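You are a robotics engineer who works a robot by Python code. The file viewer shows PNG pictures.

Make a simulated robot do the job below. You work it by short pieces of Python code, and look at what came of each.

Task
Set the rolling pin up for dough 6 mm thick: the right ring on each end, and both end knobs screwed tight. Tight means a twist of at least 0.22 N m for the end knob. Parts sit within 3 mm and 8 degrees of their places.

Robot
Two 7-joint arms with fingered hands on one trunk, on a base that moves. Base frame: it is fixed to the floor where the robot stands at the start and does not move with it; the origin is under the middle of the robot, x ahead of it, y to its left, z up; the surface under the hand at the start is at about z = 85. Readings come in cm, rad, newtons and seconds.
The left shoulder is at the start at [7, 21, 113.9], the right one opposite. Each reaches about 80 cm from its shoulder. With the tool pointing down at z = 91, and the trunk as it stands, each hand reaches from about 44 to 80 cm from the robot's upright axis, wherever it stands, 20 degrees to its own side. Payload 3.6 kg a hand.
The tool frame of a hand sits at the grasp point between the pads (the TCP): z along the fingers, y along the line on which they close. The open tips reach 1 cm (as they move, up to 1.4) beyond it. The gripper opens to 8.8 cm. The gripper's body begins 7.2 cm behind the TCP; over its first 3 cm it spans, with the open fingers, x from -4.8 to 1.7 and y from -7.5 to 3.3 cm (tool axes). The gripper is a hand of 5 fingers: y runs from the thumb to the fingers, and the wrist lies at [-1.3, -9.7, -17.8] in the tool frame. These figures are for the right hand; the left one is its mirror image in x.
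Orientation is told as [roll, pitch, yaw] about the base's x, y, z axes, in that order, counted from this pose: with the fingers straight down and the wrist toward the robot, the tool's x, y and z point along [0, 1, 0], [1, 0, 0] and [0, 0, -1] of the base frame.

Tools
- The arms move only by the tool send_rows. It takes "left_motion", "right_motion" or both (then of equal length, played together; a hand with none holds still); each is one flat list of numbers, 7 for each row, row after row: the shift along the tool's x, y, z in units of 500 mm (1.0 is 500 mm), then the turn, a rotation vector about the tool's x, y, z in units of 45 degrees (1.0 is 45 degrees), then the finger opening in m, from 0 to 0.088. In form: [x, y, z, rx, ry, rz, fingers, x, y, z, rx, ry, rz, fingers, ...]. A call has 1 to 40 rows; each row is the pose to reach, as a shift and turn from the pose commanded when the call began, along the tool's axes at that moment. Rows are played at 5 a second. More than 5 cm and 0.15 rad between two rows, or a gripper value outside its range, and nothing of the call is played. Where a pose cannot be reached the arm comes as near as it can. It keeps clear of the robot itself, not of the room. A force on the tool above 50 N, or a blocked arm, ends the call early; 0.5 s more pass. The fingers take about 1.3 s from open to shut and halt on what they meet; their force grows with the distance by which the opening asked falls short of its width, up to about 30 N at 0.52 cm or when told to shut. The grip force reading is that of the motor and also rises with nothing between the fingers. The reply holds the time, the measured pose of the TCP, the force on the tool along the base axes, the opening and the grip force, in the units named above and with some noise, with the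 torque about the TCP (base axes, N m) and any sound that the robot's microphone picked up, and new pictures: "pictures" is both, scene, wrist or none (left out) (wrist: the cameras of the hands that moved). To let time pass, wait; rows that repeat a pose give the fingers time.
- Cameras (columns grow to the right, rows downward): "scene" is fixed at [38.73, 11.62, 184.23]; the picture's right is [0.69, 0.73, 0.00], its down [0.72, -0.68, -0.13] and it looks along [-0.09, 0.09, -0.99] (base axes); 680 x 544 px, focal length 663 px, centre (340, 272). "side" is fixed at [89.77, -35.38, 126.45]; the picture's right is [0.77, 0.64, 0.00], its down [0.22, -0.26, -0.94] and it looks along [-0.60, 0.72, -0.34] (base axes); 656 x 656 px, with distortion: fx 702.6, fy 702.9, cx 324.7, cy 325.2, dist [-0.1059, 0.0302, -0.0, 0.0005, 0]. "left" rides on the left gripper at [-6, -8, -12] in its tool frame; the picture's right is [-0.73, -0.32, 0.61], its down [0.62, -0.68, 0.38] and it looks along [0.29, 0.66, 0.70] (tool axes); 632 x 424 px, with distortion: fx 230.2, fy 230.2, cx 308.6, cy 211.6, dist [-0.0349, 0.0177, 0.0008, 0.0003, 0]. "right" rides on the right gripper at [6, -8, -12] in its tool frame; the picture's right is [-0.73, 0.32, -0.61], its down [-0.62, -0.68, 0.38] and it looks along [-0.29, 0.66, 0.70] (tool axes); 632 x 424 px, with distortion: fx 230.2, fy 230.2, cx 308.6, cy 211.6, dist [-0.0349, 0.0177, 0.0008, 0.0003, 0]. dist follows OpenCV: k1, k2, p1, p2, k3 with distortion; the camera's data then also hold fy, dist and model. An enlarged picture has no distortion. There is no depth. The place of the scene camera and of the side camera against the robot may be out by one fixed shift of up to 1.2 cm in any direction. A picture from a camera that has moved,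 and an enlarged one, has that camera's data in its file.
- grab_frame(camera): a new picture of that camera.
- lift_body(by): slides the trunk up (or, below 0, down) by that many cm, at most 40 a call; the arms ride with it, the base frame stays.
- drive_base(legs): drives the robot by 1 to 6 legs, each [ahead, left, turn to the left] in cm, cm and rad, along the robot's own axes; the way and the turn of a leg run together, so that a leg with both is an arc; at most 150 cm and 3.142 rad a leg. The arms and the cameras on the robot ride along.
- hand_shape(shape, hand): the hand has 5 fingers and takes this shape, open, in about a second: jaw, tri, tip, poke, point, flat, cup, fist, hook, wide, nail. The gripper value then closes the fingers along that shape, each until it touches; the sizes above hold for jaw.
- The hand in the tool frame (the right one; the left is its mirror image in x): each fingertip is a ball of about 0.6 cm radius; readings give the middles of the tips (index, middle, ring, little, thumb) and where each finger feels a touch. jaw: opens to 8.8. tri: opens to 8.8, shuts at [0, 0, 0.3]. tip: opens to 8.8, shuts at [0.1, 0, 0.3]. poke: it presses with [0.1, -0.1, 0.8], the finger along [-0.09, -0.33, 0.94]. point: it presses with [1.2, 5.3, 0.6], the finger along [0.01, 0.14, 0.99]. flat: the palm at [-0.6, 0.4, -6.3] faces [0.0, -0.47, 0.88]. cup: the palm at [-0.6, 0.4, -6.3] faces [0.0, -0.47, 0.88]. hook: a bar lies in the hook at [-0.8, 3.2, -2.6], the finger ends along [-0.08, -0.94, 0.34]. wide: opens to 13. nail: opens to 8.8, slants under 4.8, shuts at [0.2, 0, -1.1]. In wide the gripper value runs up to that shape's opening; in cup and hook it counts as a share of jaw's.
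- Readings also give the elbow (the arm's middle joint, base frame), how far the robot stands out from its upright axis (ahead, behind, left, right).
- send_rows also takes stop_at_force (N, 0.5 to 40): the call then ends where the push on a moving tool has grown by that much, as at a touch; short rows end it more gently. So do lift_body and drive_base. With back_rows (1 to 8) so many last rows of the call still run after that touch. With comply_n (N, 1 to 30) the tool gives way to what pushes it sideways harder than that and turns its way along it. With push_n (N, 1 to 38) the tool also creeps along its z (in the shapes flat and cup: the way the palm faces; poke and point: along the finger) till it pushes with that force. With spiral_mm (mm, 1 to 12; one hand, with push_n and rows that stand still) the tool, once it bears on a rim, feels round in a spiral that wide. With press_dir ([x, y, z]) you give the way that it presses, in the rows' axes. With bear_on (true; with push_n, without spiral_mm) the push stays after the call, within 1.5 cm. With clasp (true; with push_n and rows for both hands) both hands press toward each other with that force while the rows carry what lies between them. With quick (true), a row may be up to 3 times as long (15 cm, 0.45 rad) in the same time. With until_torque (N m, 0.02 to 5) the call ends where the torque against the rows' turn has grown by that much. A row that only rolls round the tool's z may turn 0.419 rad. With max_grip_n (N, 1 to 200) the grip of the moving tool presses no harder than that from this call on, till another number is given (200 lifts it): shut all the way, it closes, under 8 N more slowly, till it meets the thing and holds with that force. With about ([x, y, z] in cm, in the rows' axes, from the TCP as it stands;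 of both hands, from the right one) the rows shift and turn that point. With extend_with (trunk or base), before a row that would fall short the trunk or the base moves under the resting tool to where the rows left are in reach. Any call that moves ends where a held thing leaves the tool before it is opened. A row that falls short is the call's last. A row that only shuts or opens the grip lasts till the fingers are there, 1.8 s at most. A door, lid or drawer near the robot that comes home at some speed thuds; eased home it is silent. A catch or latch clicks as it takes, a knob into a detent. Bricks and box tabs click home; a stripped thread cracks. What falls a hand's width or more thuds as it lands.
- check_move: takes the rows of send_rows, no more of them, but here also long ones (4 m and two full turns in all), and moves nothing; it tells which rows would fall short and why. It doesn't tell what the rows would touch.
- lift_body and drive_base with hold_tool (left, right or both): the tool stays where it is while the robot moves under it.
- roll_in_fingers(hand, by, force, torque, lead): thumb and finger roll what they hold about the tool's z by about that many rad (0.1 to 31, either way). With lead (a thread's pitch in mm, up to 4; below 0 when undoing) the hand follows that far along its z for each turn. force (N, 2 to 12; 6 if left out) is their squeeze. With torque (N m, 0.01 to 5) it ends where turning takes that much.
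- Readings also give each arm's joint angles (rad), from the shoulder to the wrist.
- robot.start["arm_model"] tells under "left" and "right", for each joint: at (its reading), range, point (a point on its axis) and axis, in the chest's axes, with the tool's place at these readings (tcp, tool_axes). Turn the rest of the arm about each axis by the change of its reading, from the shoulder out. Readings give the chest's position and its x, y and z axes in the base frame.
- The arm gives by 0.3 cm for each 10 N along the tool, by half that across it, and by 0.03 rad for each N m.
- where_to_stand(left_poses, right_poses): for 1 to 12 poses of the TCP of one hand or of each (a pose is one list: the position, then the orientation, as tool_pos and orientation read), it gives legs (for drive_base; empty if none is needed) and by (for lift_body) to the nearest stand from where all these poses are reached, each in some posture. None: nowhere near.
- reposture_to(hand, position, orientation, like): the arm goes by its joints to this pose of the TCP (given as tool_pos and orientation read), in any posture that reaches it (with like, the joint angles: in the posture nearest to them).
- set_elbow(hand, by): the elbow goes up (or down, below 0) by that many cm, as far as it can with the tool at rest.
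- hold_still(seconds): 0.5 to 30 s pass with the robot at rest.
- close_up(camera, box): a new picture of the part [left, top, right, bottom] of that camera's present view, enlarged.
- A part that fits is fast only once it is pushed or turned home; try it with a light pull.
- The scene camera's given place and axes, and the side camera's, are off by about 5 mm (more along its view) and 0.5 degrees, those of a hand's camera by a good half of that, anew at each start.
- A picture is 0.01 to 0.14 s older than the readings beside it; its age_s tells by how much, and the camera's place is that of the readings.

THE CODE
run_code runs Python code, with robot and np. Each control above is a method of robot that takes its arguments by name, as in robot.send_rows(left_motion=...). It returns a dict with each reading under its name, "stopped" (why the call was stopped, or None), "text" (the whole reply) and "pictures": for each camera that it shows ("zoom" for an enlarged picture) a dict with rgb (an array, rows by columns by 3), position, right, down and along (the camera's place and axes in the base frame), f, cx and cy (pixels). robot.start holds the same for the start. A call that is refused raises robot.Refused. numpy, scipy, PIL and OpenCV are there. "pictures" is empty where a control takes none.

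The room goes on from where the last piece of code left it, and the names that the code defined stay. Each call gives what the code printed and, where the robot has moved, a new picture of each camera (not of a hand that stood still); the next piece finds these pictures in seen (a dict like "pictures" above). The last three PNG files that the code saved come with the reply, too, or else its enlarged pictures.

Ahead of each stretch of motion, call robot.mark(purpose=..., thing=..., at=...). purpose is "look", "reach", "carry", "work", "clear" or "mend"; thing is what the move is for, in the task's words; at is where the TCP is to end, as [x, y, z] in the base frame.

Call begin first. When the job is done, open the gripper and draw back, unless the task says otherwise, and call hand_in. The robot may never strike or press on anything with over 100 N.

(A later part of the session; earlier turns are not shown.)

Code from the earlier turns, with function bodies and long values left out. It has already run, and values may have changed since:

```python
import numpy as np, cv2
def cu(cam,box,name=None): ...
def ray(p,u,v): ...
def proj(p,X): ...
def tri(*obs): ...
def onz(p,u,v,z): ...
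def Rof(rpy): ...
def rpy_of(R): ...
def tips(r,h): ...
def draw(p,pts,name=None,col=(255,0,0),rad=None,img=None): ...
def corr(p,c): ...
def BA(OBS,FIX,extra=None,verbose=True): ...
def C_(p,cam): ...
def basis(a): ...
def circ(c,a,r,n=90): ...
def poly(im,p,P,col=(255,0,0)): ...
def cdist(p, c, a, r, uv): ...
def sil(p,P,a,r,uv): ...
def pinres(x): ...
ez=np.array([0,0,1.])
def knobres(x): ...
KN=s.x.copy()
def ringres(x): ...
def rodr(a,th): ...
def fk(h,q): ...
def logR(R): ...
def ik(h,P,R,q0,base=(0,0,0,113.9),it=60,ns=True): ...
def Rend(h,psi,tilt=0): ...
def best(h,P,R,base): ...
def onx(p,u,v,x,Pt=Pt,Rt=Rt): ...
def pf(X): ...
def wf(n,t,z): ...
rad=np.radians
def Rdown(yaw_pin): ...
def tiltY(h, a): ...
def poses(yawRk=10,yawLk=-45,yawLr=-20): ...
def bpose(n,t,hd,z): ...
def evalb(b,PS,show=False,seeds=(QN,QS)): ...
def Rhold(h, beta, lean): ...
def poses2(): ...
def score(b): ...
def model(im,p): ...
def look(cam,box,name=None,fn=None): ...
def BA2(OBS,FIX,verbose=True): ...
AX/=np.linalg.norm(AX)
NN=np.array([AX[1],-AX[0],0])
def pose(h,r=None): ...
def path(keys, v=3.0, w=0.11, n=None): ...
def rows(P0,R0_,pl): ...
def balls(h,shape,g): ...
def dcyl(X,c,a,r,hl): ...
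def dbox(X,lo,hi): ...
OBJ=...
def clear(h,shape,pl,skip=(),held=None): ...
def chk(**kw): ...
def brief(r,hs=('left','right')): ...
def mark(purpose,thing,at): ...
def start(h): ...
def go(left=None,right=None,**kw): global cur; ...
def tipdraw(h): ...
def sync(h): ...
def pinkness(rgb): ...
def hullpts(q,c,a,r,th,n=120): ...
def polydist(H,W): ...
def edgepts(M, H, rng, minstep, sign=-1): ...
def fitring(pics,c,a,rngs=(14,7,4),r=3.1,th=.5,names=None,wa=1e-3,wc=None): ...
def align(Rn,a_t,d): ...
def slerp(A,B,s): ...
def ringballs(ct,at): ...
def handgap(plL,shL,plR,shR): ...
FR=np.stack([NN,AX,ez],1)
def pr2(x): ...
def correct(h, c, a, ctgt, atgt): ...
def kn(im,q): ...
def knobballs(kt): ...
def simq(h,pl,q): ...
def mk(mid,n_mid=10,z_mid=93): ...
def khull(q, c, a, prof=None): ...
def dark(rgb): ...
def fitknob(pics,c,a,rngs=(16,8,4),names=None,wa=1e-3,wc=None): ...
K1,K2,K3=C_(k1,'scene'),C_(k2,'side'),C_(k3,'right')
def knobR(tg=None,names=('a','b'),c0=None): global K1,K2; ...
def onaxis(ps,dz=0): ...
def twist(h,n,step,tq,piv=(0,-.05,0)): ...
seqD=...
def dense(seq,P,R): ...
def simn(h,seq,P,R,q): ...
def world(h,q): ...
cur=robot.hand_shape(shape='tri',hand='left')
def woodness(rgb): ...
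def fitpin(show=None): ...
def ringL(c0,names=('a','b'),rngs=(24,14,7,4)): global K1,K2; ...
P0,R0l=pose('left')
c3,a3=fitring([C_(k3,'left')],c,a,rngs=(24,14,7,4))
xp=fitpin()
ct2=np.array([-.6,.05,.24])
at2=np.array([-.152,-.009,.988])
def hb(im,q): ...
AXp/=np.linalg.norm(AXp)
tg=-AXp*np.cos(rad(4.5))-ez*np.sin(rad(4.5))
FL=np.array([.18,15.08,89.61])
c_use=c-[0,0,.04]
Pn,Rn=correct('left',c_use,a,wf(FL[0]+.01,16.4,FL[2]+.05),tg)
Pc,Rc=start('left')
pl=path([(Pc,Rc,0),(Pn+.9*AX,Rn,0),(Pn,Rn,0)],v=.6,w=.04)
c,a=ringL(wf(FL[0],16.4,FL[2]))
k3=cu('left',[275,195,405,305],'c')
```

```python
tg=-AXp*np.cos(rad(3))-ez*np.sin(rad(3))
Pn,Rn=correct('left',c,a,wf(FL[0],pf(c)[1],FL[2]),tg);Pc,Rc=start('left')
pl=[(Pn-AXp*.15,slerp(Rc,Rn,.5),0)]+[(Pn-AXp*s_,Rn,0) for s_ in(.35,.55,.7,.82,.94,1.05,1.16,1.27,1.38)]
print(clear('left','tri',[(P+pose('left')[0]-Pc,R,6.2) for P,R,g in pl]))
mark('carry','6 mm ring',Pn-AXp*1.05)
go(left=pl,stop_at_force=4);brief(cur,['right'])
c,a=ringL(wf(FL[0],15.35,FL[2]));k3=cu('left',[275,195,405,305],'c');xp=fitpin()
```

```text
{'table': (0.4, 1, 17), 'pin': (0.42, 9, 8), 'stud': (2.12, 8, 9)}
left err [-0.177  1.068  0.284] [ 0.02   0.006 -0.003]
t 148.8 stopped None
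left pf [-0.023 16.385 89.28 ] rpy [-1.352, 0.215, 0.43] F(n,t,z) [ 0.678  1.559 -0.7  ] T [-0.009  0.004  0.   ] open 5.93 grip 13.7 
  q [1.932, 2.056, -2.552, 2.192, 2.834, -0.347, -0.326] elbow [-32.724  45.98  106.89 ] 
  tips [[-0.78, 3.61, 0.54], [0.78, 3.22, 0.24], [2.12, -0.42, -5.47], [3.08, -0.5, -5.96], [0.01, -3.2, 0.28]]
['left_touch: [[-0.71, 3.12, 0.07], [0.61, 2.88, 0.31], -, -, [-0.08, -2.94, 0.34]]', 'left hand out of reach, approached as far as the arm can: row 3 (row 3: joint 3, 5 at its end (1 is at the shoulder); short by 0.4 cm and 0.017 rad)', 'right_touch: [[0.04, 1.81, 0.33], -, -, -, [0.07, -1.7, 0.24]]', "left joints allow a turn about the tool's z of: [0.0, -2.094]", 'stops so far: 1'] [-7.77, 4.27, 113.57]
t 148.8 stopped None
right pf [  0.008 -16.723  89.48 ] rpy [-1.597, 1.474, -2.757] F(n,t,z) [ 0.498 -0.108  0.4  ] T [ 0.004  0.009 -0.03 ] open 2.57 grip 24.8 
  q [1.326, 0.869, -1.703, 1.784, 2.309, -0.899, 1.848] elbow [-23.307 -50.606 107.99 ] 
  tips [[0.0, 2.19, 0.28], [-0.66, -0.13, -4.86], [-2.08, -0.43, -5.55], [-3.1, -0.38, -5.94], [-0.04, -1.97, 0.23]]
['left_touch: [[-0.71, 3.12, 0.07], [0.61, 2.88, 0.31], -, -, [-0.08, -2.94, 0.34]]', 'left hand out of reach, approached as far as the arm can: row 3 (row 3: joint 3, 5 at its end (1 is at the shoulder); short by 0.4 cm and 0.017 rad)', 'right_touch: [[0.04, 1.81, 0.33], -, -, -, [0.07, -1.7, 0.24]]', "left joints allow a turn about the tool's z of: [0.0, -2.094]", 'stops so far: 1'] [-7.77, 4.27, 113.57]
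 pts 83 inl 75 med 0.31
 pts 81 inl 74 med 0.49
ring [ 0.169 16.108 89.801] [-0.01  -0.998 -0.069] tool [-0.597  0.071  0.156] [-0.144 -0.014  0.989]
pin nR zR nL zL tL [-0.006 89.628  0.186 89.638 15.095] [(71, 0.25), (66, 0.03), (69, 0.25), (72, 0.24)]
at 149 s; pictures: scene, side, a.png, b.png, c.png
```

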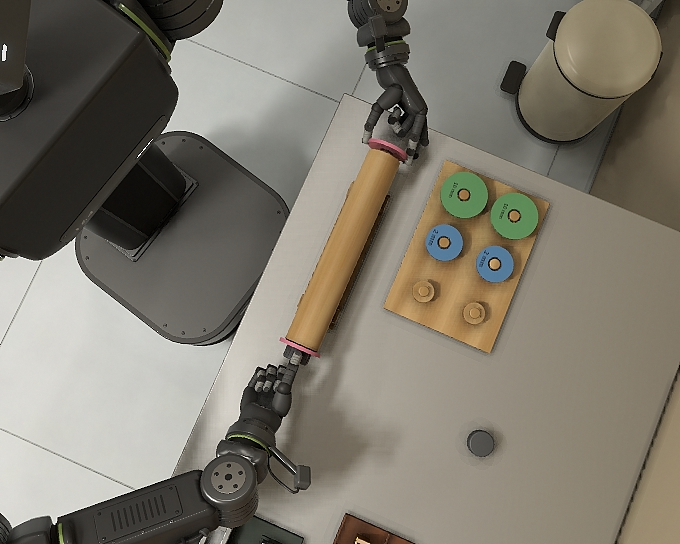

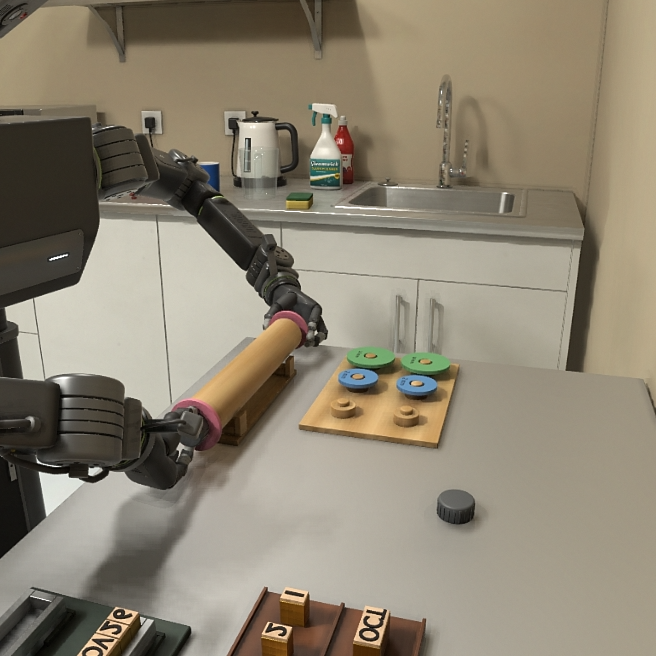

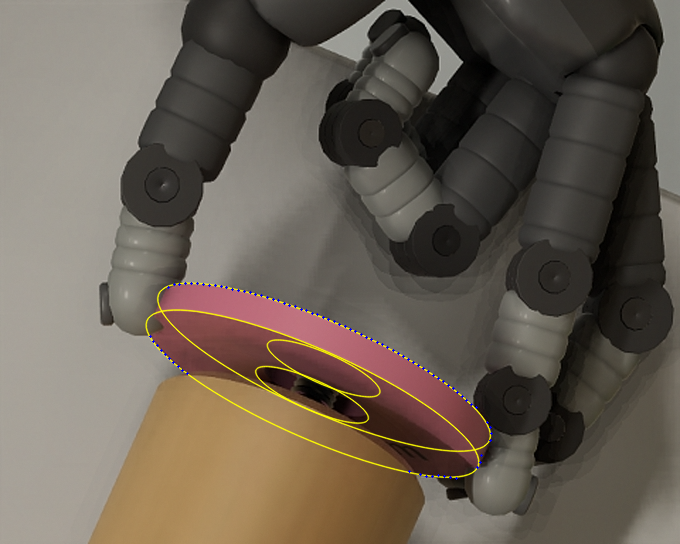

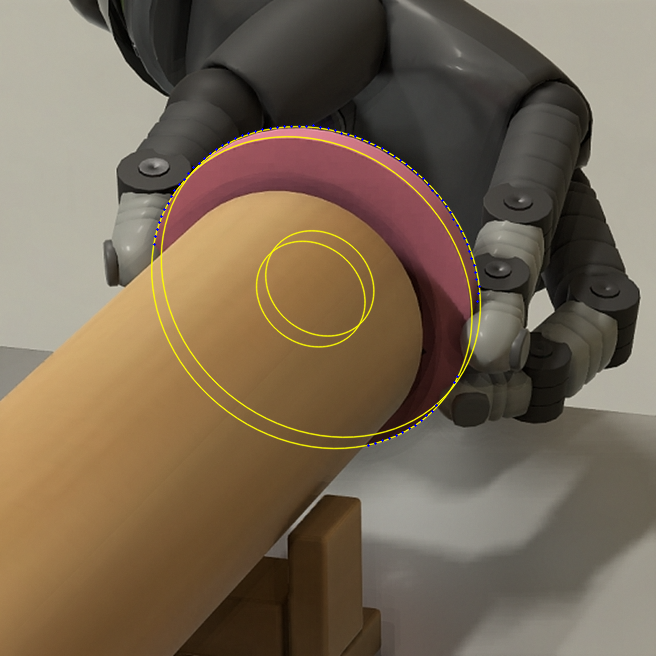

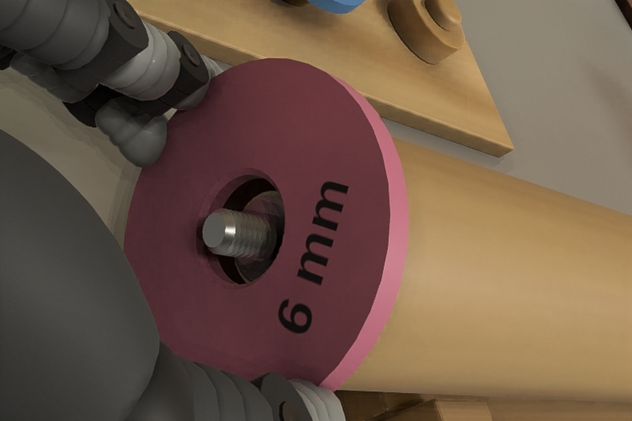

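```python
sync('left');P0,R0l=pose('left')
def mountplan(dpsi,tl):
    tg=-AXp*np.cos(rad(tl))-ez*np.sin(rad(tl))
    D=rodr(AXp,rad(dpsi));D=align(D,a,tg);ctg=wf(FL[0],pf(c)[1],FL[2]+.01)
    Pn=ctg+D@(P0-c);Rn=D@R0l
    first=path([(P0,R0l,0),(Pn,Rn,0)],w=.07,v=.5)
    return first,[(Pn-AXp*s_,Rn,0) for s_ in(.15,.3,.45,.58,.7,.82,.94,1.06)]
for dpsi in(8,12,16,20):
    for tl in(4,5.5):
        f_,p_=mountplan(dpsi,tl);y_=p_[0][1][:,1]
        q=np.array(cur['left_joint angles'])
        for P,R,g in f_+p_: q,e,m,el=ik('left',P,R,q,(-7.75,4.25,.1653,113.6),it=20)
        print(dpsi,tl,round(np.degrees(np.arctan2(y_@NN,-y_[2]))),clear('left','tri',[(P,R,7.2) for P,R,g in p_])['table'],q.round(2),round(m,2),chk(left_motion=rows(P0,R0l,f_+p_)).split('\n')[0][:150])
```

```text
8 4 70 (0.39, 0, 17) [ 1.93  2.02 -2.53  2.23  2.53 -0.31  0.11] 0.03 every row is in reach
8 5.5 70 (0.51, 0, 17) [ 1.88  2.   -2.49  2.24  2.52 -0.28  0.13] 0.07 every row is in reach
12 4 66 (0.42, 0, 17) [ 1.85  1.98 -2.47  2.23  2.52 -0.29  0.2 ] 0.1 every row is in reach
12 5.5 66 (0.54, 0, 17) [ 1.8   1.96 -2.42  2.25  2.5  -0.27  0.23] 0.15 every row is in reach
16 4 62 (0.47, 7, 17) [ 1.76  1.94 -2.39  2.24  2.51 -0.29  0.3 ] 0.18 every row is in reach
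16 5.5 62 (0.59, 7, 17) [ 1.7   1.92 -2.34  2.25  2.47 -0.27  0.34] 0.23 every row is in reach
20 4 58 (0.5, 0, 15) [ 1.67  1.91 -2.31  2.24  2.48 -0.29  0.41] 0.26 every row is in reach
20 5.5 58 (0.55, 7, 15) [ 1.61  1.89 -2.24  2.25  2.44 -0.27  0.46] 0.26 every row is in reach
at 149 s; pictures: scene, side
```

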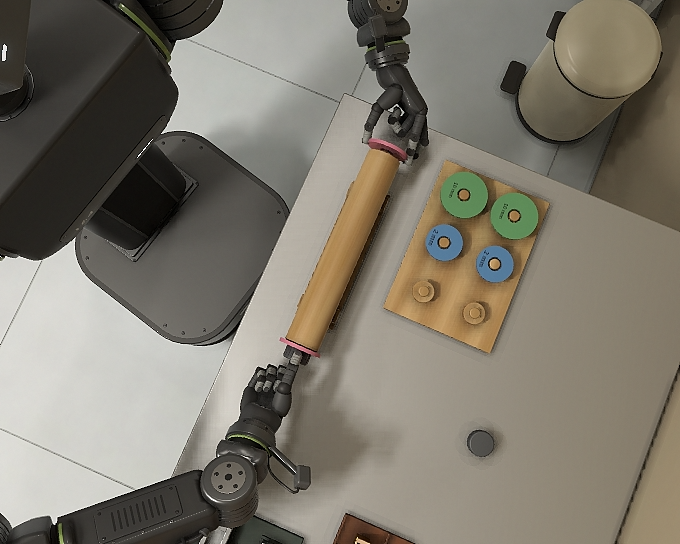

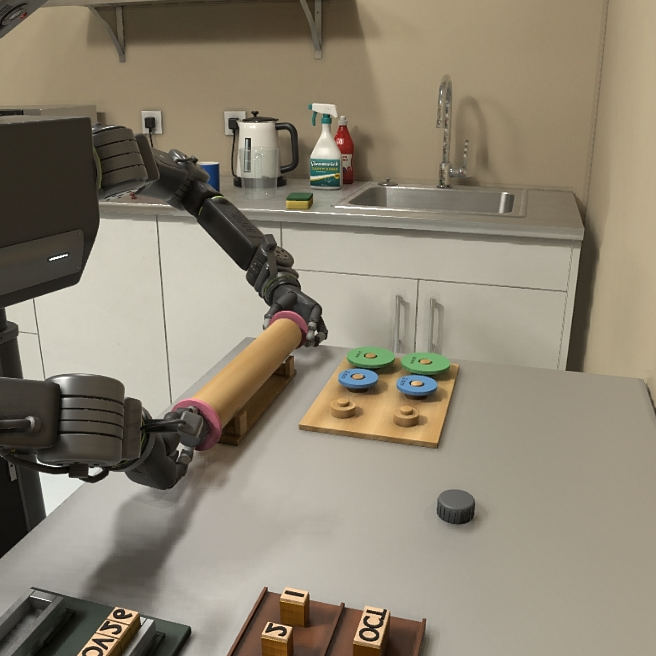

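```python
f_,p_=mountplan(16,4)
mark('carry','6 mm ring',p_[5][0])
go(left=f_)
c,a=ringL(wf(FL[0],16.1,FL[2]),names=None)
```

```text
left err [-0.021  0.082  0.147] [-0.002 -0.005  0.003]
t 150.5 stopped None
left pf [-0.175 16.462 89.32 ] rpy [-1.342, 0.488, 0.459] F(n,t,z) [-0.044 -0.853 -0.5  ] T [-0.026 -0.01  -0.01 ] open 5.95 grip 14.1 
  q [1.66, 1.941, -2.302, 2.229, 2.66, -0.309, 0.152] elbow [-30.241  47.103 111.03 ] 
  tips [[-0.7, 3.78, 0.58], [0.78, 3.22, 0.24], [2.12, -0.42, -5.47], [3.08, -0.5, -5.96], [-0.03, -3.22, 0.29]]
['left_touch: [[-0.69, 3.08, 0.11], [0.58, 2.9, 0.38], -, -, [0.0, -2.83, 0.32]]', 'right_touch: [[-0.05, 1.83, 0.23], -, -, -, [0.02, -1.66, 0.2]]', "left joints allow a turn about the tool's z of: [0.175, -1.92]", 'stops so far: 1'] [-7.69, 4.29, 113.57]
 pts 78 inl 70 med 0.43
 pts 81 inl 69 med 0.6
ring [ 0.082 16.125 89.714] [ 0.011 -0.997 -0.071] tool [-0.528  0.027  0.236] [-0.148 -0.     0.989]
at 150 s; pictures: scene, left, side, 195_zoom.png, 196_zoom.png
```

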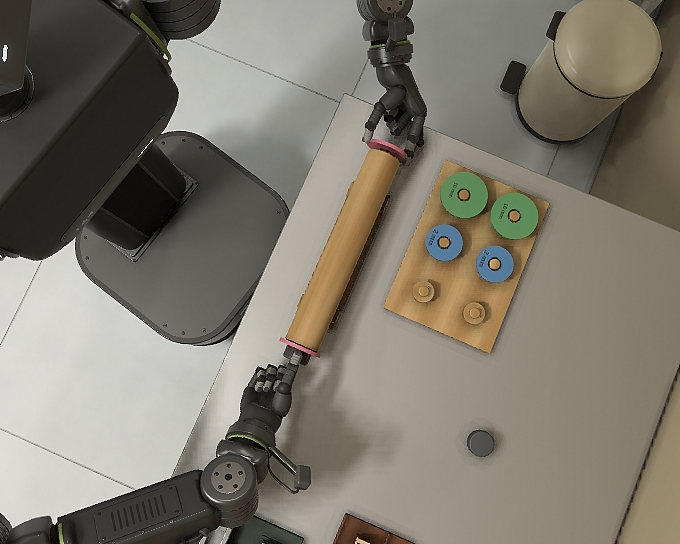

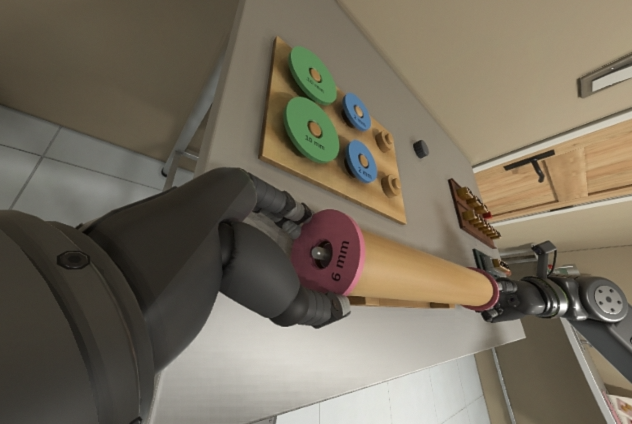

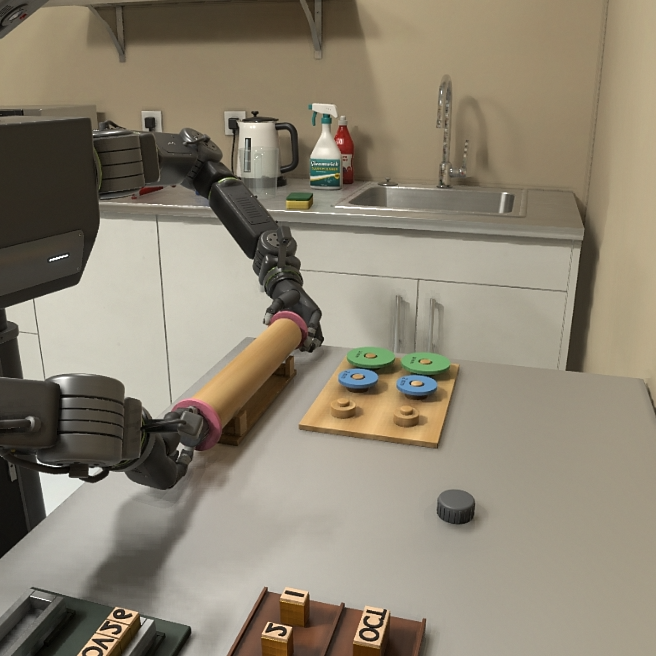

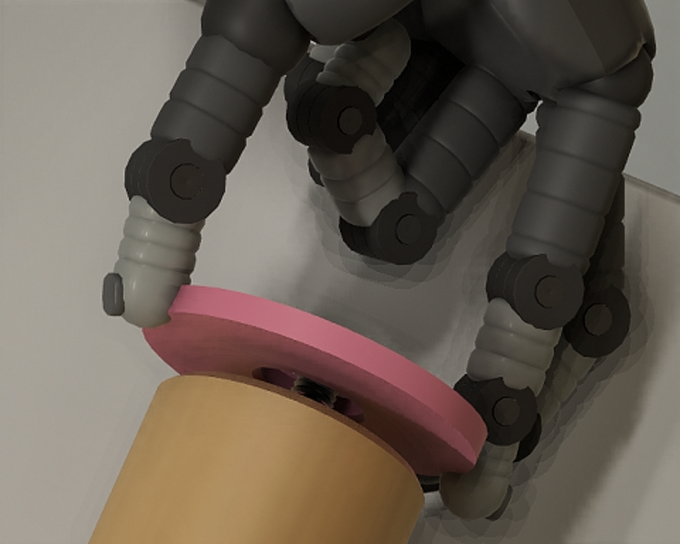

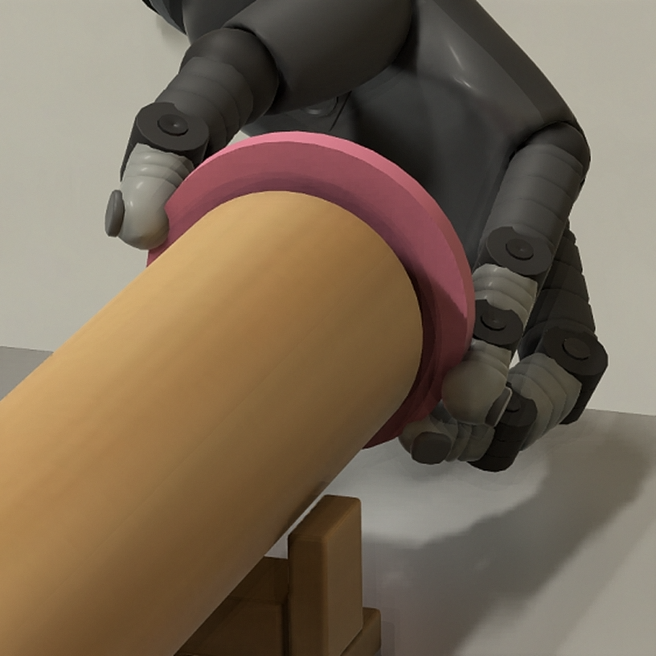

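```python
Pc,Rc=start('left');d=wf(FL[0],pf(c)[1],FL[2])-c
pl=[(Pc+d-AXp*s_,Rc,0) for s_ in(.08,.2,.33,.46,.58,.7,.8,.9,1.0,1.1)]
txt=chk(left_motion=rows(Pc,Rc,pl));print(txt.split('\n')[0])
if txt.startswith('every'):
    go(left=pl,stop_at_force=4.5);brief(cur,['right'])
    c,a=ringL(wf(FL[0],15.35,FL[2]));k3=cu('left',[275,195,405,305],'c');xp=fitpin()
```

```text
every row is in reach
left err [0.054 0.259 0.101] [-0.002 -0.005  0.001]
t 152.8 stopped None
left pf [-0.009 15.54  89.17 ] rpy [-1.342, 0.488, 0.457] F(n,t,z) [-0.143  2.679 -0.7  ] T [-0.054  0.002 -0.03 ] open 5.83 grip 14.2 
  q [1.676, 1.915, -2.327, 2.241, 2.663, -0.271, 0.152] elbow [-29.448  47.02  110.83 ] 
  tips [[-0.65, 3.57, 0.59], [0.78, 3.22, 0.24], [2.12, -0.42, -5.47], [3.08, -0.5, -5.96], [-0.07, -3.17, 0.34]]
['left_touch: [[-0.72, 3.06, 0.03], [0.63, 2.9, 0.28], -, -, [-0.1, -2.79, 0.32]]', 'right_touch: [[-0.06, 1.82, 0.3], -, -, -, [0.09, -1.68, 0.19]]', "left joints allow a turn about the tool's z of: [0.175, -1.92]", 'stops so far: 1'] [-7.68, 4.31, 113.57]
t 152.8 stopped None
right pf [  0.029 -16.775  89.46 ] rpy [-1.595, 1.472, -2.755] F(n,t,z) [ 0.722 -2.604  1.   ] T [0.008 0.018 0.   ] open 2.57 grip 25.3 
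  q [1.328, 0.871, -1.703, 1.784, 2.311, -0.901, 1.848] elbow [-23.508 -50.792 107.93 ] 
  tips [[0.0, 2.19, 0.28], [-0.66, -0.13, -4.86], [-2.08, -0.43, -5.55], [-3.1, -0.38, -5.94], [-0.04, -1.97, 0.23]]
['left_touch: [[-0.72, 3.06, 0.03], [0.63, 2.9, 0.28], -, -, [-0.1, -2.79, 0.32]]', 'right_touch: [[-0.06, 1.82, 0.3], -, -, -, [0.09, -1.68, 0.19]]', "left joints allow a turn about the tool's z of: [0.175, -1.92]", 'stops so far: 1'] [-7.68, 4.31, 113.57]
 pts 63 inl 53 med 0.26
 pts 82 inl 78 med 0.48
ring [ 0.243 15.264 89.596] [ 0.009 -1.     0.005] tool [-0.541  0.011  0.169] [-0.214 -0.036  0.976]
pin nR zR nL zL tL [ 0.023 89.609  0.22  89.638 15.015] [(56, 0.21), (65, 0.04), (68, 0.25), (73, 0.02)]
at 153 s; pictures: scene, left, side, a.png, b.png, c.png
```

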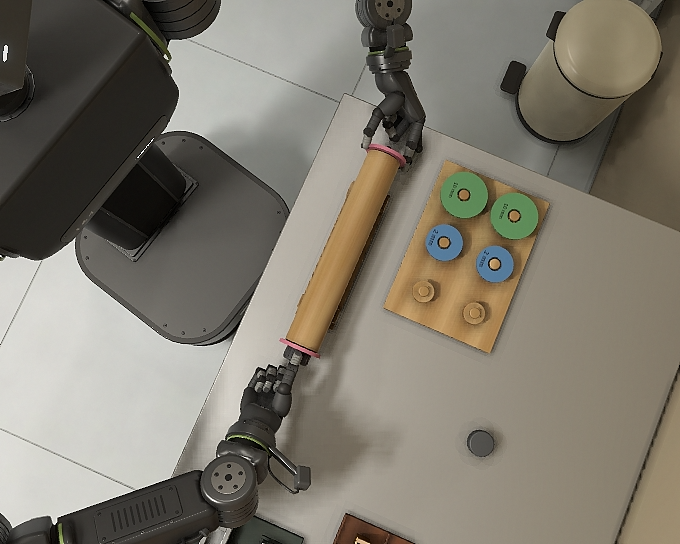

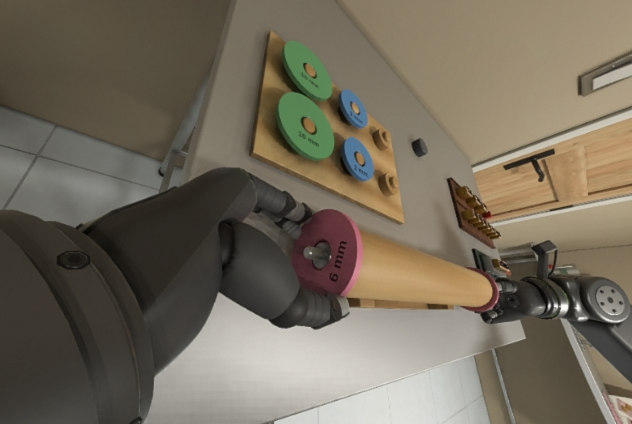

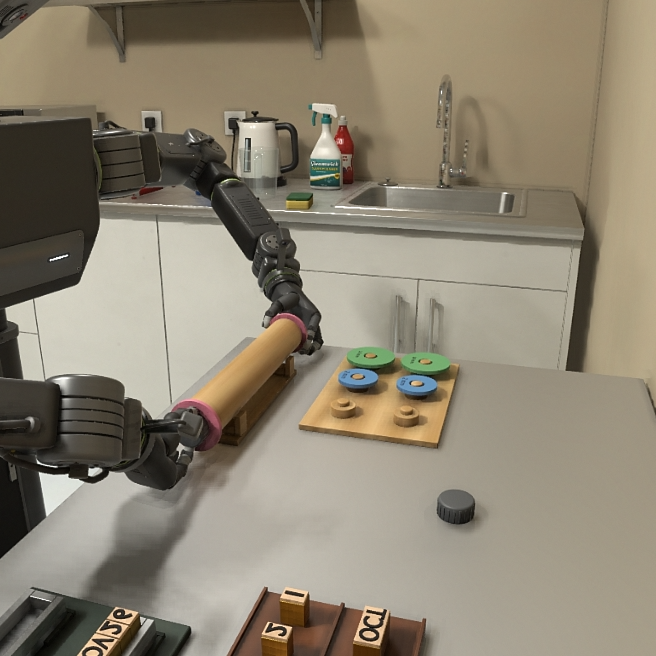

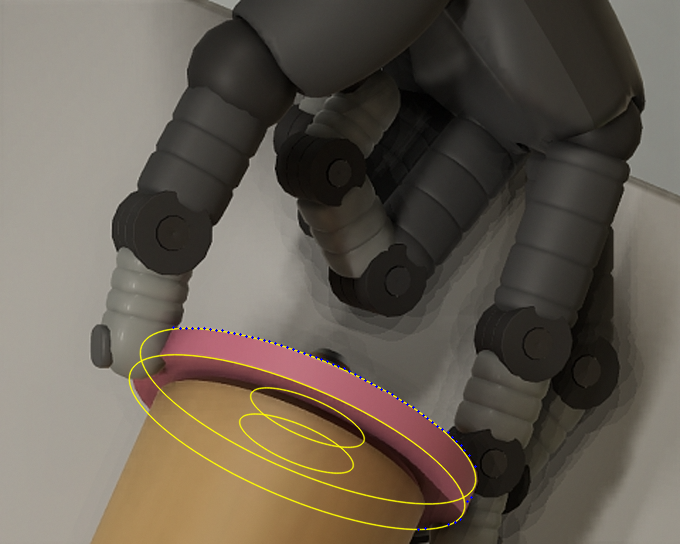

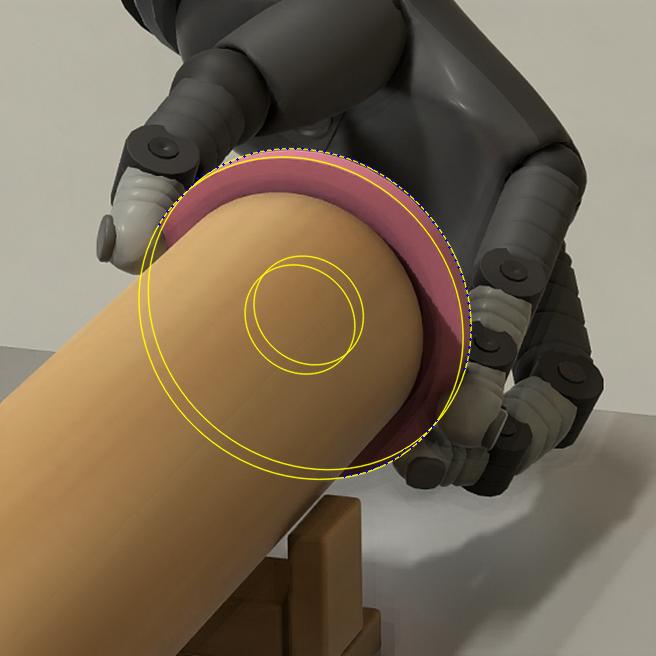

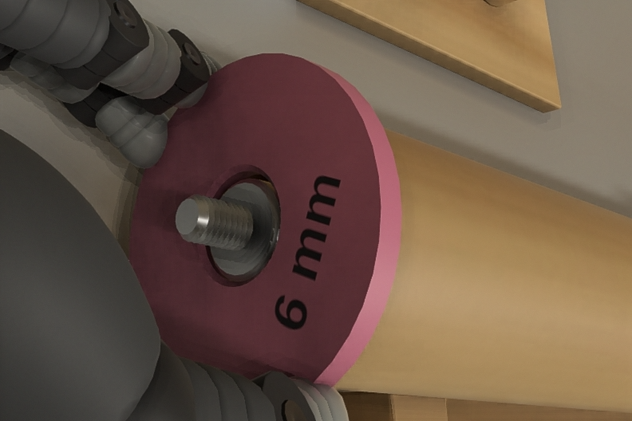

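```python
m1=cu('scene',[445,412,517,470]);m2=cu('side',[420,470,495,545]);M1,M2=C_(m1,'scene'),C_(m2,'side')
K2n,ak=fitknob([M1,M2],[KN[2],KN[3],85.08],-ez,wa=30);print(K2n,ak)
OBJ['ringL']=lambda X:dcyl(X,wf(.23,15.3,89.58),AX,3.1,.25)
Pc,Rc=start('left');P0,R0l=pose('left');off=P0-Pc
Pb=Pc+.17*AX
Rk2=Rdown(rad(-35));Pk2=np.array([K2n[0],K2n[1],86.05])-Rk2@np.array([0,-.05,.27])
rel=[(Pb,Rc,0),(Pb,Rc,7.4),(Pb,Rc,7.4)]
mv=path([(Pb,Rc,7.4),(Pb+2.3*AX+[0,0,.3],Rc,7.4),(wf(4,20,94.5),slerp(Rc,Rk2,.18),7.4),(wf(16,6,98),slerp(Rc,Rk2,.65),7.4),(Pk2+[0,0,8]+2*AX-2*NN,slerp(Rc,Rk2,.97),7.4),(Pk2+[0,0,4],Rk2,7.4)],v=3,w=.11)
print(len(mv),clear('left','tri',[(P+off,R,g) for P,R,g in rel[1:]+mv]))
print(chk(left_motion=rows(Pc,Rc,rel+mv+[(Pk2,Rk2,5)]+seqD)).split('\n')[0])
```

```text
pts 116 inl 95 med 1.17
 pts 116 inl 112 med 0.58
[61.825 17.994 85.087] [-0.015  0.019 -1.   ]
24 {'table': (0.46, 0, 17), 'pin': (0.99, 0, 8), 'stud': (2.63, 0, 9), 'ringL': (0.58, 0, 8)}
every row is in reach
at 153 s; pictures: scene, side, 208_zoom.png, 209_zoom.png
```

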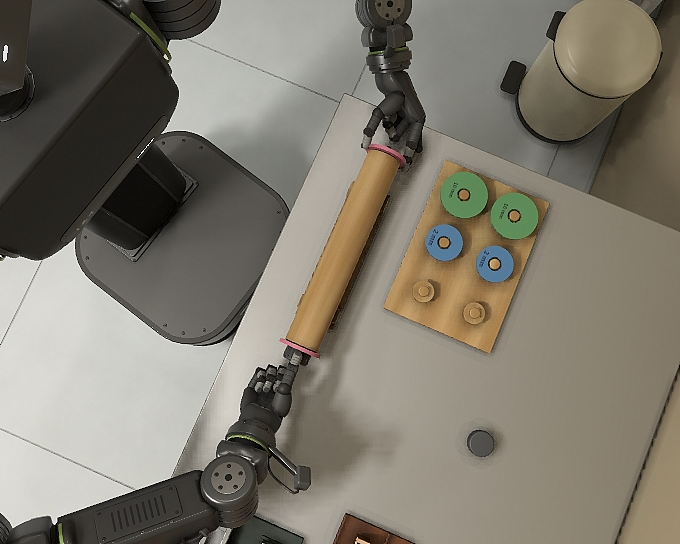

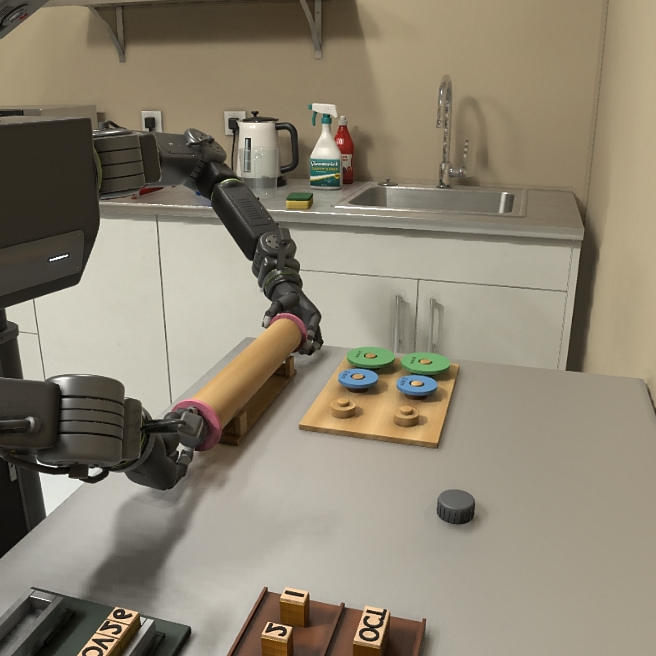

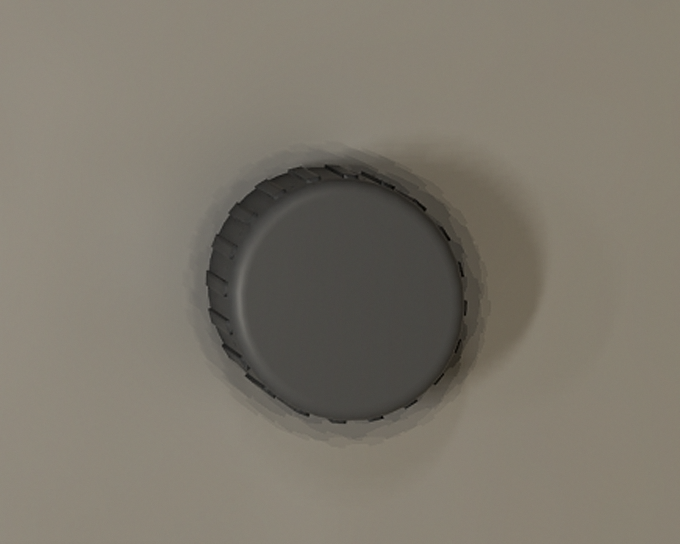

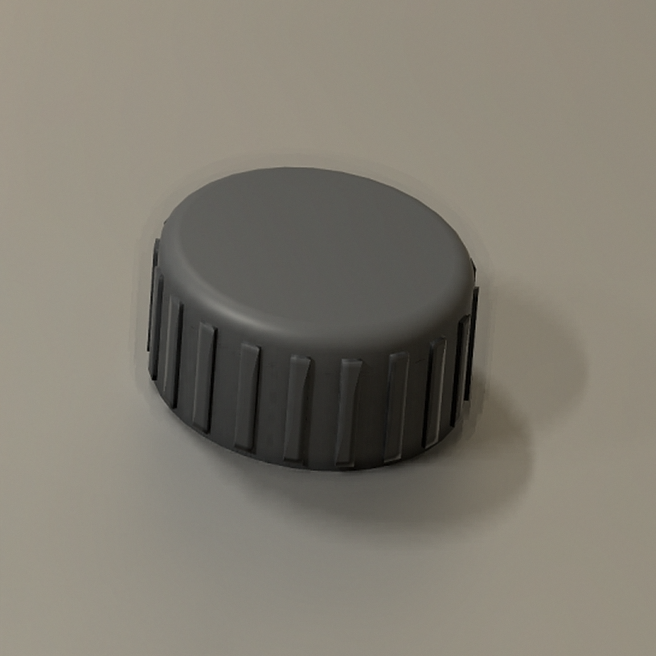

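```python
mark('clear','6 mm ring',Pb+2.3*AX)
go(left=rel)
mark('reach','end knob',Pk2)
go(left=mv)
cur=robot.hand_shape(shape='tip',hand='left');brief(cur)
def kn2(im,q): poly(im,q,circ([*K2n[:2],86.75],ez,1.77),(255,255,0));draw(q,tips(cur,'left')[[0,4]],rad=.6,img=im,col=(0,0,255))
c,a=ringL(wf(.2,15.35,89.58),names=['a',None]);k2=look('side',[400,430,510,540],'b',kn2);xp=fitpin()
```

```text
left err [-0.07   0.056  0.101] [-0.002 -0.005  0.003]
t 154.8 stopped None
left pf [-0.132 15.506 89.17 ] rpy [-1.342, 0.488, 0.459] F(n,t,z) [-0.155  0.395  0.1  ] T [ 0.017  0.014 -0.01 ] open 7.66 grip 0.1 
  q [1.677, 1.915, -2.33, 2.239, 2.665, -0.271, 0.15] elbow [-29.158  47.286 110.7  ] 
  tips [[-0.67, 4.46, 0.43], [0.86, 4.27, 0.37], [2.09, -0.61, -4.66], [2.97, -0.68, -5.27], [0.03, -4.35, 0.27]]
['right_touch: [[0.07, 1.85, 0.28], -, -, -, [-0.05, -1.7, 0.17]]', "left joints allow a turn about the tool's z of: [0.175, -1.92]", 'stops so far: 1'] [-7.67, 4.27, 113.57]
left err [0.112 0.067 0.23 ] [-0.005  0.001  0.001]
t 161.1 stopped None
left pf [ 29.182 -17.413  90.55 ] rpy [-0.005, -0.002, -0.2] F(n,t,z) [0.16  0.367 0.1  ] T [-0.02  0.03 -0.03] open 7.39 grip 0.0 
  q [1.47, 0.145, -1.578, 0.808, 1.281, -0.869, 0.396] elbow [  1.664  10.309 110.96 ] 
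  tips [[-0.72, 4.31, 0.31], [0.86, 4.27, 0.37], [2.09, -0.61, -4.66], [2.97, -0.68, -5.27], [0.03, -4.35, 0.27]]
['right_touch: [[0.03, 1.76, 0.26], -, -, -, [0.1, -1.65, 0.17]]', "left joints allow a turn about the tool's z of: [0.349, -0.873]", 'stops so far: 1'] [-7.46, 4.03, 114.38]
t 162.0 stopped None
left pf [ 29.185 -17.382  90.56 ] rpy [-0.004, -0.002, -0.2] F(n,t,z) [-0.008  0.985  0.2  ] T [ 0.006 -0.035 -0.02 ] open 8.81 grip 0.1 
  q [1.47, 0.147, -1.578, 0.81, 1.279, -0.869, 0.396] elbow [  1.206  10.41  111.28 ] 
  tips [[-0.06, 4.9, 0.16], [0.82, -0.31, -3.74], [2.09, -0.61, -4.66], [2.97, -0.68, -5.27], [0.01, -5.0, 0.05]]
right pf [  0.007 -16.799  89.46 ] rpy [-1.608, 1.475, -2.766] F(n,t,z) [0.323 1.495 0.   ] T [-0.068  0.019  0.01 ] open 2.57 grip 25.4 
  q [1.312, 0.869, -1.705, 1.782, 2.302, -0.89, 1.84] elbow [-23.305 -50.552 108.21 ] 
  tips [[0.0, 2.19, 0.28], [-0.66, -0.13, -4.86], [-2.08, -0.43, -5.55], [-3.1, -0.38, -5.94], [-0.04, -1.97, 0.23]]
['right_touch: [[-0.02, 1.81, 0.33], -, -, -, [0.13, -1.68, 0.15]]', 'stops so far: 1'] [-7.46, 4.04, 114.38]
numpy/_core/fromnumeric.py:3860: RuntimeWarning: Mean of empty slice.
  return _methods._mean(a, axis=axis, dtype=dtype,
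numpy/_core/_methods.py:144: RuntimeWarning: invalid value encountered in scalar divide
  ret = ret.dtype.type(ret / rcount)
 pts 0 inl 0 med nan
 pts 94 inl 93 med 0.2
ring [ 0.005 15.768 89.337] [-0.007 -1.     0.003] tool [ 10.452 -42.912   1.096] [-0.824  0.567  0.002]
pin nR zR nL zL tL [-0.017 89.606  0.21  89.636 15.018] [(10, 0.23), (65, 0.18), (68, 0.23), (74, 0.22)]
at 162 s; pictures: scene, left, side, a.png, b.png
```

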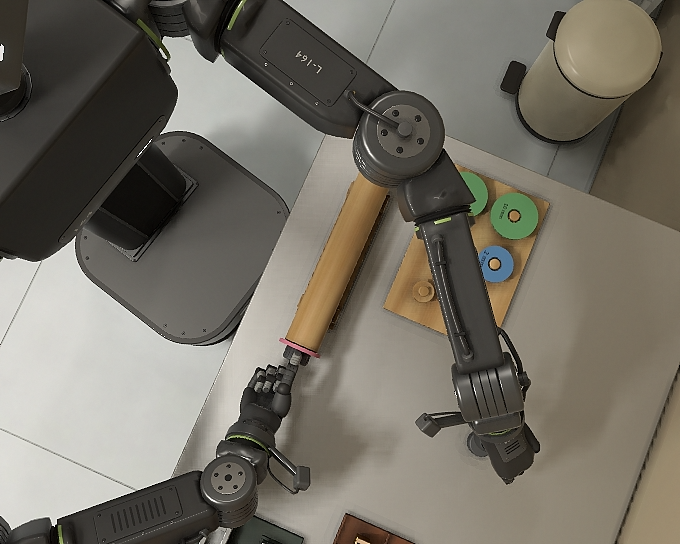

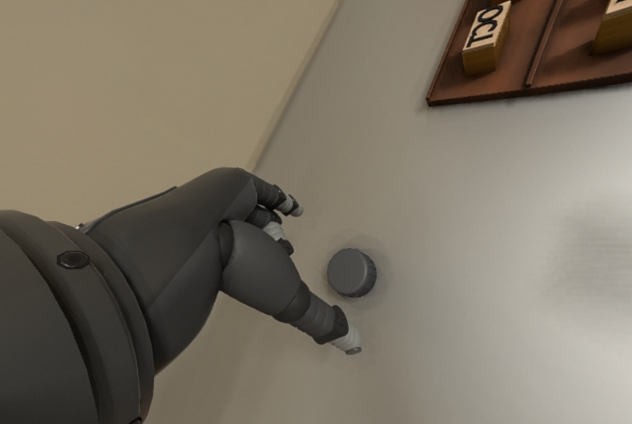

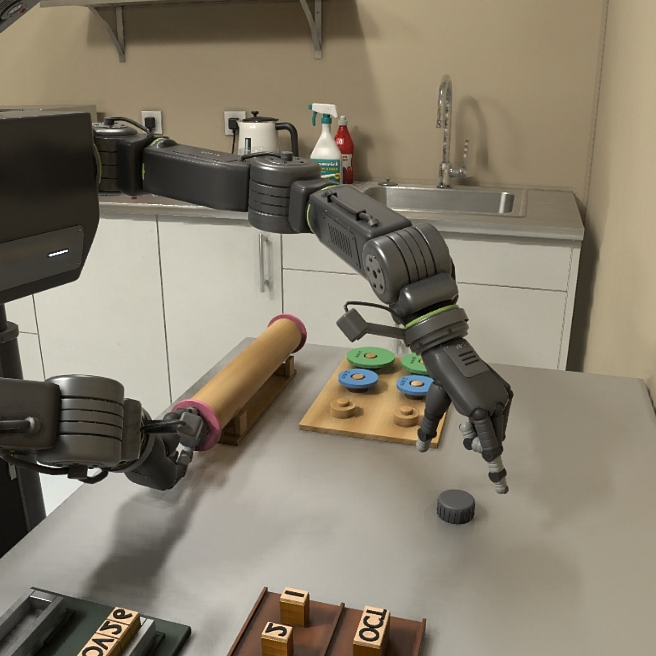

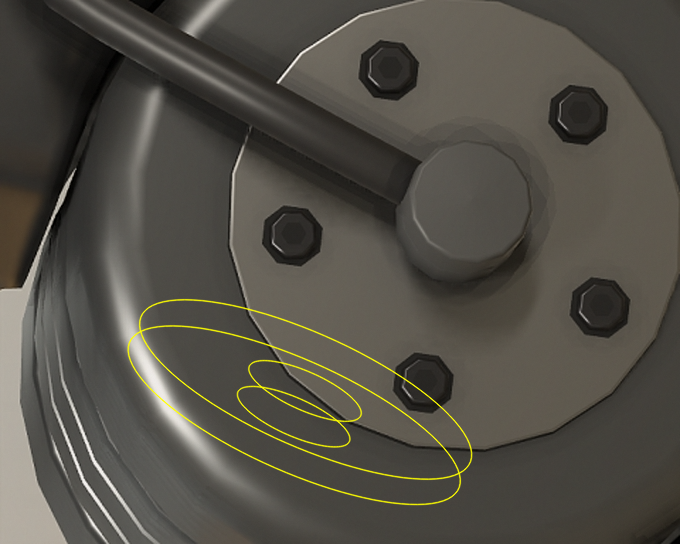

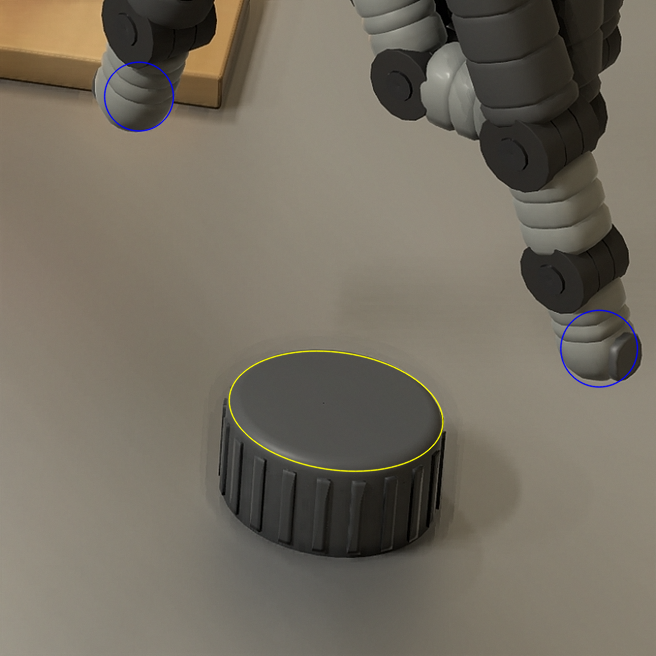

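```python
Pc,Rc=start('left');P0,R0l=pose('left');off=P0-Pc;off[2]*=.6
pl=path([(Pc,Rc,8.8),(Pk2-off+[0,0,1.8],Rk2,5.4),(Pk2-off,Rk2,5.0)],v=.9)
mark('reach','end knob',Pk2)
go(left=pl)
P0,R0l=pose('left');print('knob in tool',(np.r_[K2n[:2],86.05]-P0)@R0l)
k2=look('side',[405,450,505,550],'b',kn2);k3=look('left',[275,205,385,315],'c',kn2)
```

```text
left err [0.015 0.007 0.324] [-0.005  0.001  0.001]
t 164.0 stopped None
left pf [ 28.971 -17.573  86.5  ] rpy [-0.005, -0.002, -0.2] F(n,t,z) [ 0.375 -1.144  0.3  ] T [-0.001  0.022 -0.01 ] open 4.71 grip 0.1 
  q [1.398, 0.117, -1.58, 0.75, 1.248, -0.805, 0.382] elbow [  1.046   9.64  108.83 ] 
  tips [[0.02, 2.92, 0.4], [0.69, -0.25, -3.93], [2.1, -0.64, -4.64], [3.11, -0.7, -5.23], [0.11, -2.99, 0.31]]
['right_touch: [[-0.03, 1.78, 0.3], -, -, -, [0.11, -1.68, 0.2]]', "left joints allow a turn about the tool's z of: [0.349, -0.873]", 'stops so far: 1'] [-7.46, 4.03, 114.38]
knob in tool [ 0.134 -0.022  0.449]
at 164 s; pictures: scene, left, side, b.png, c.png
```

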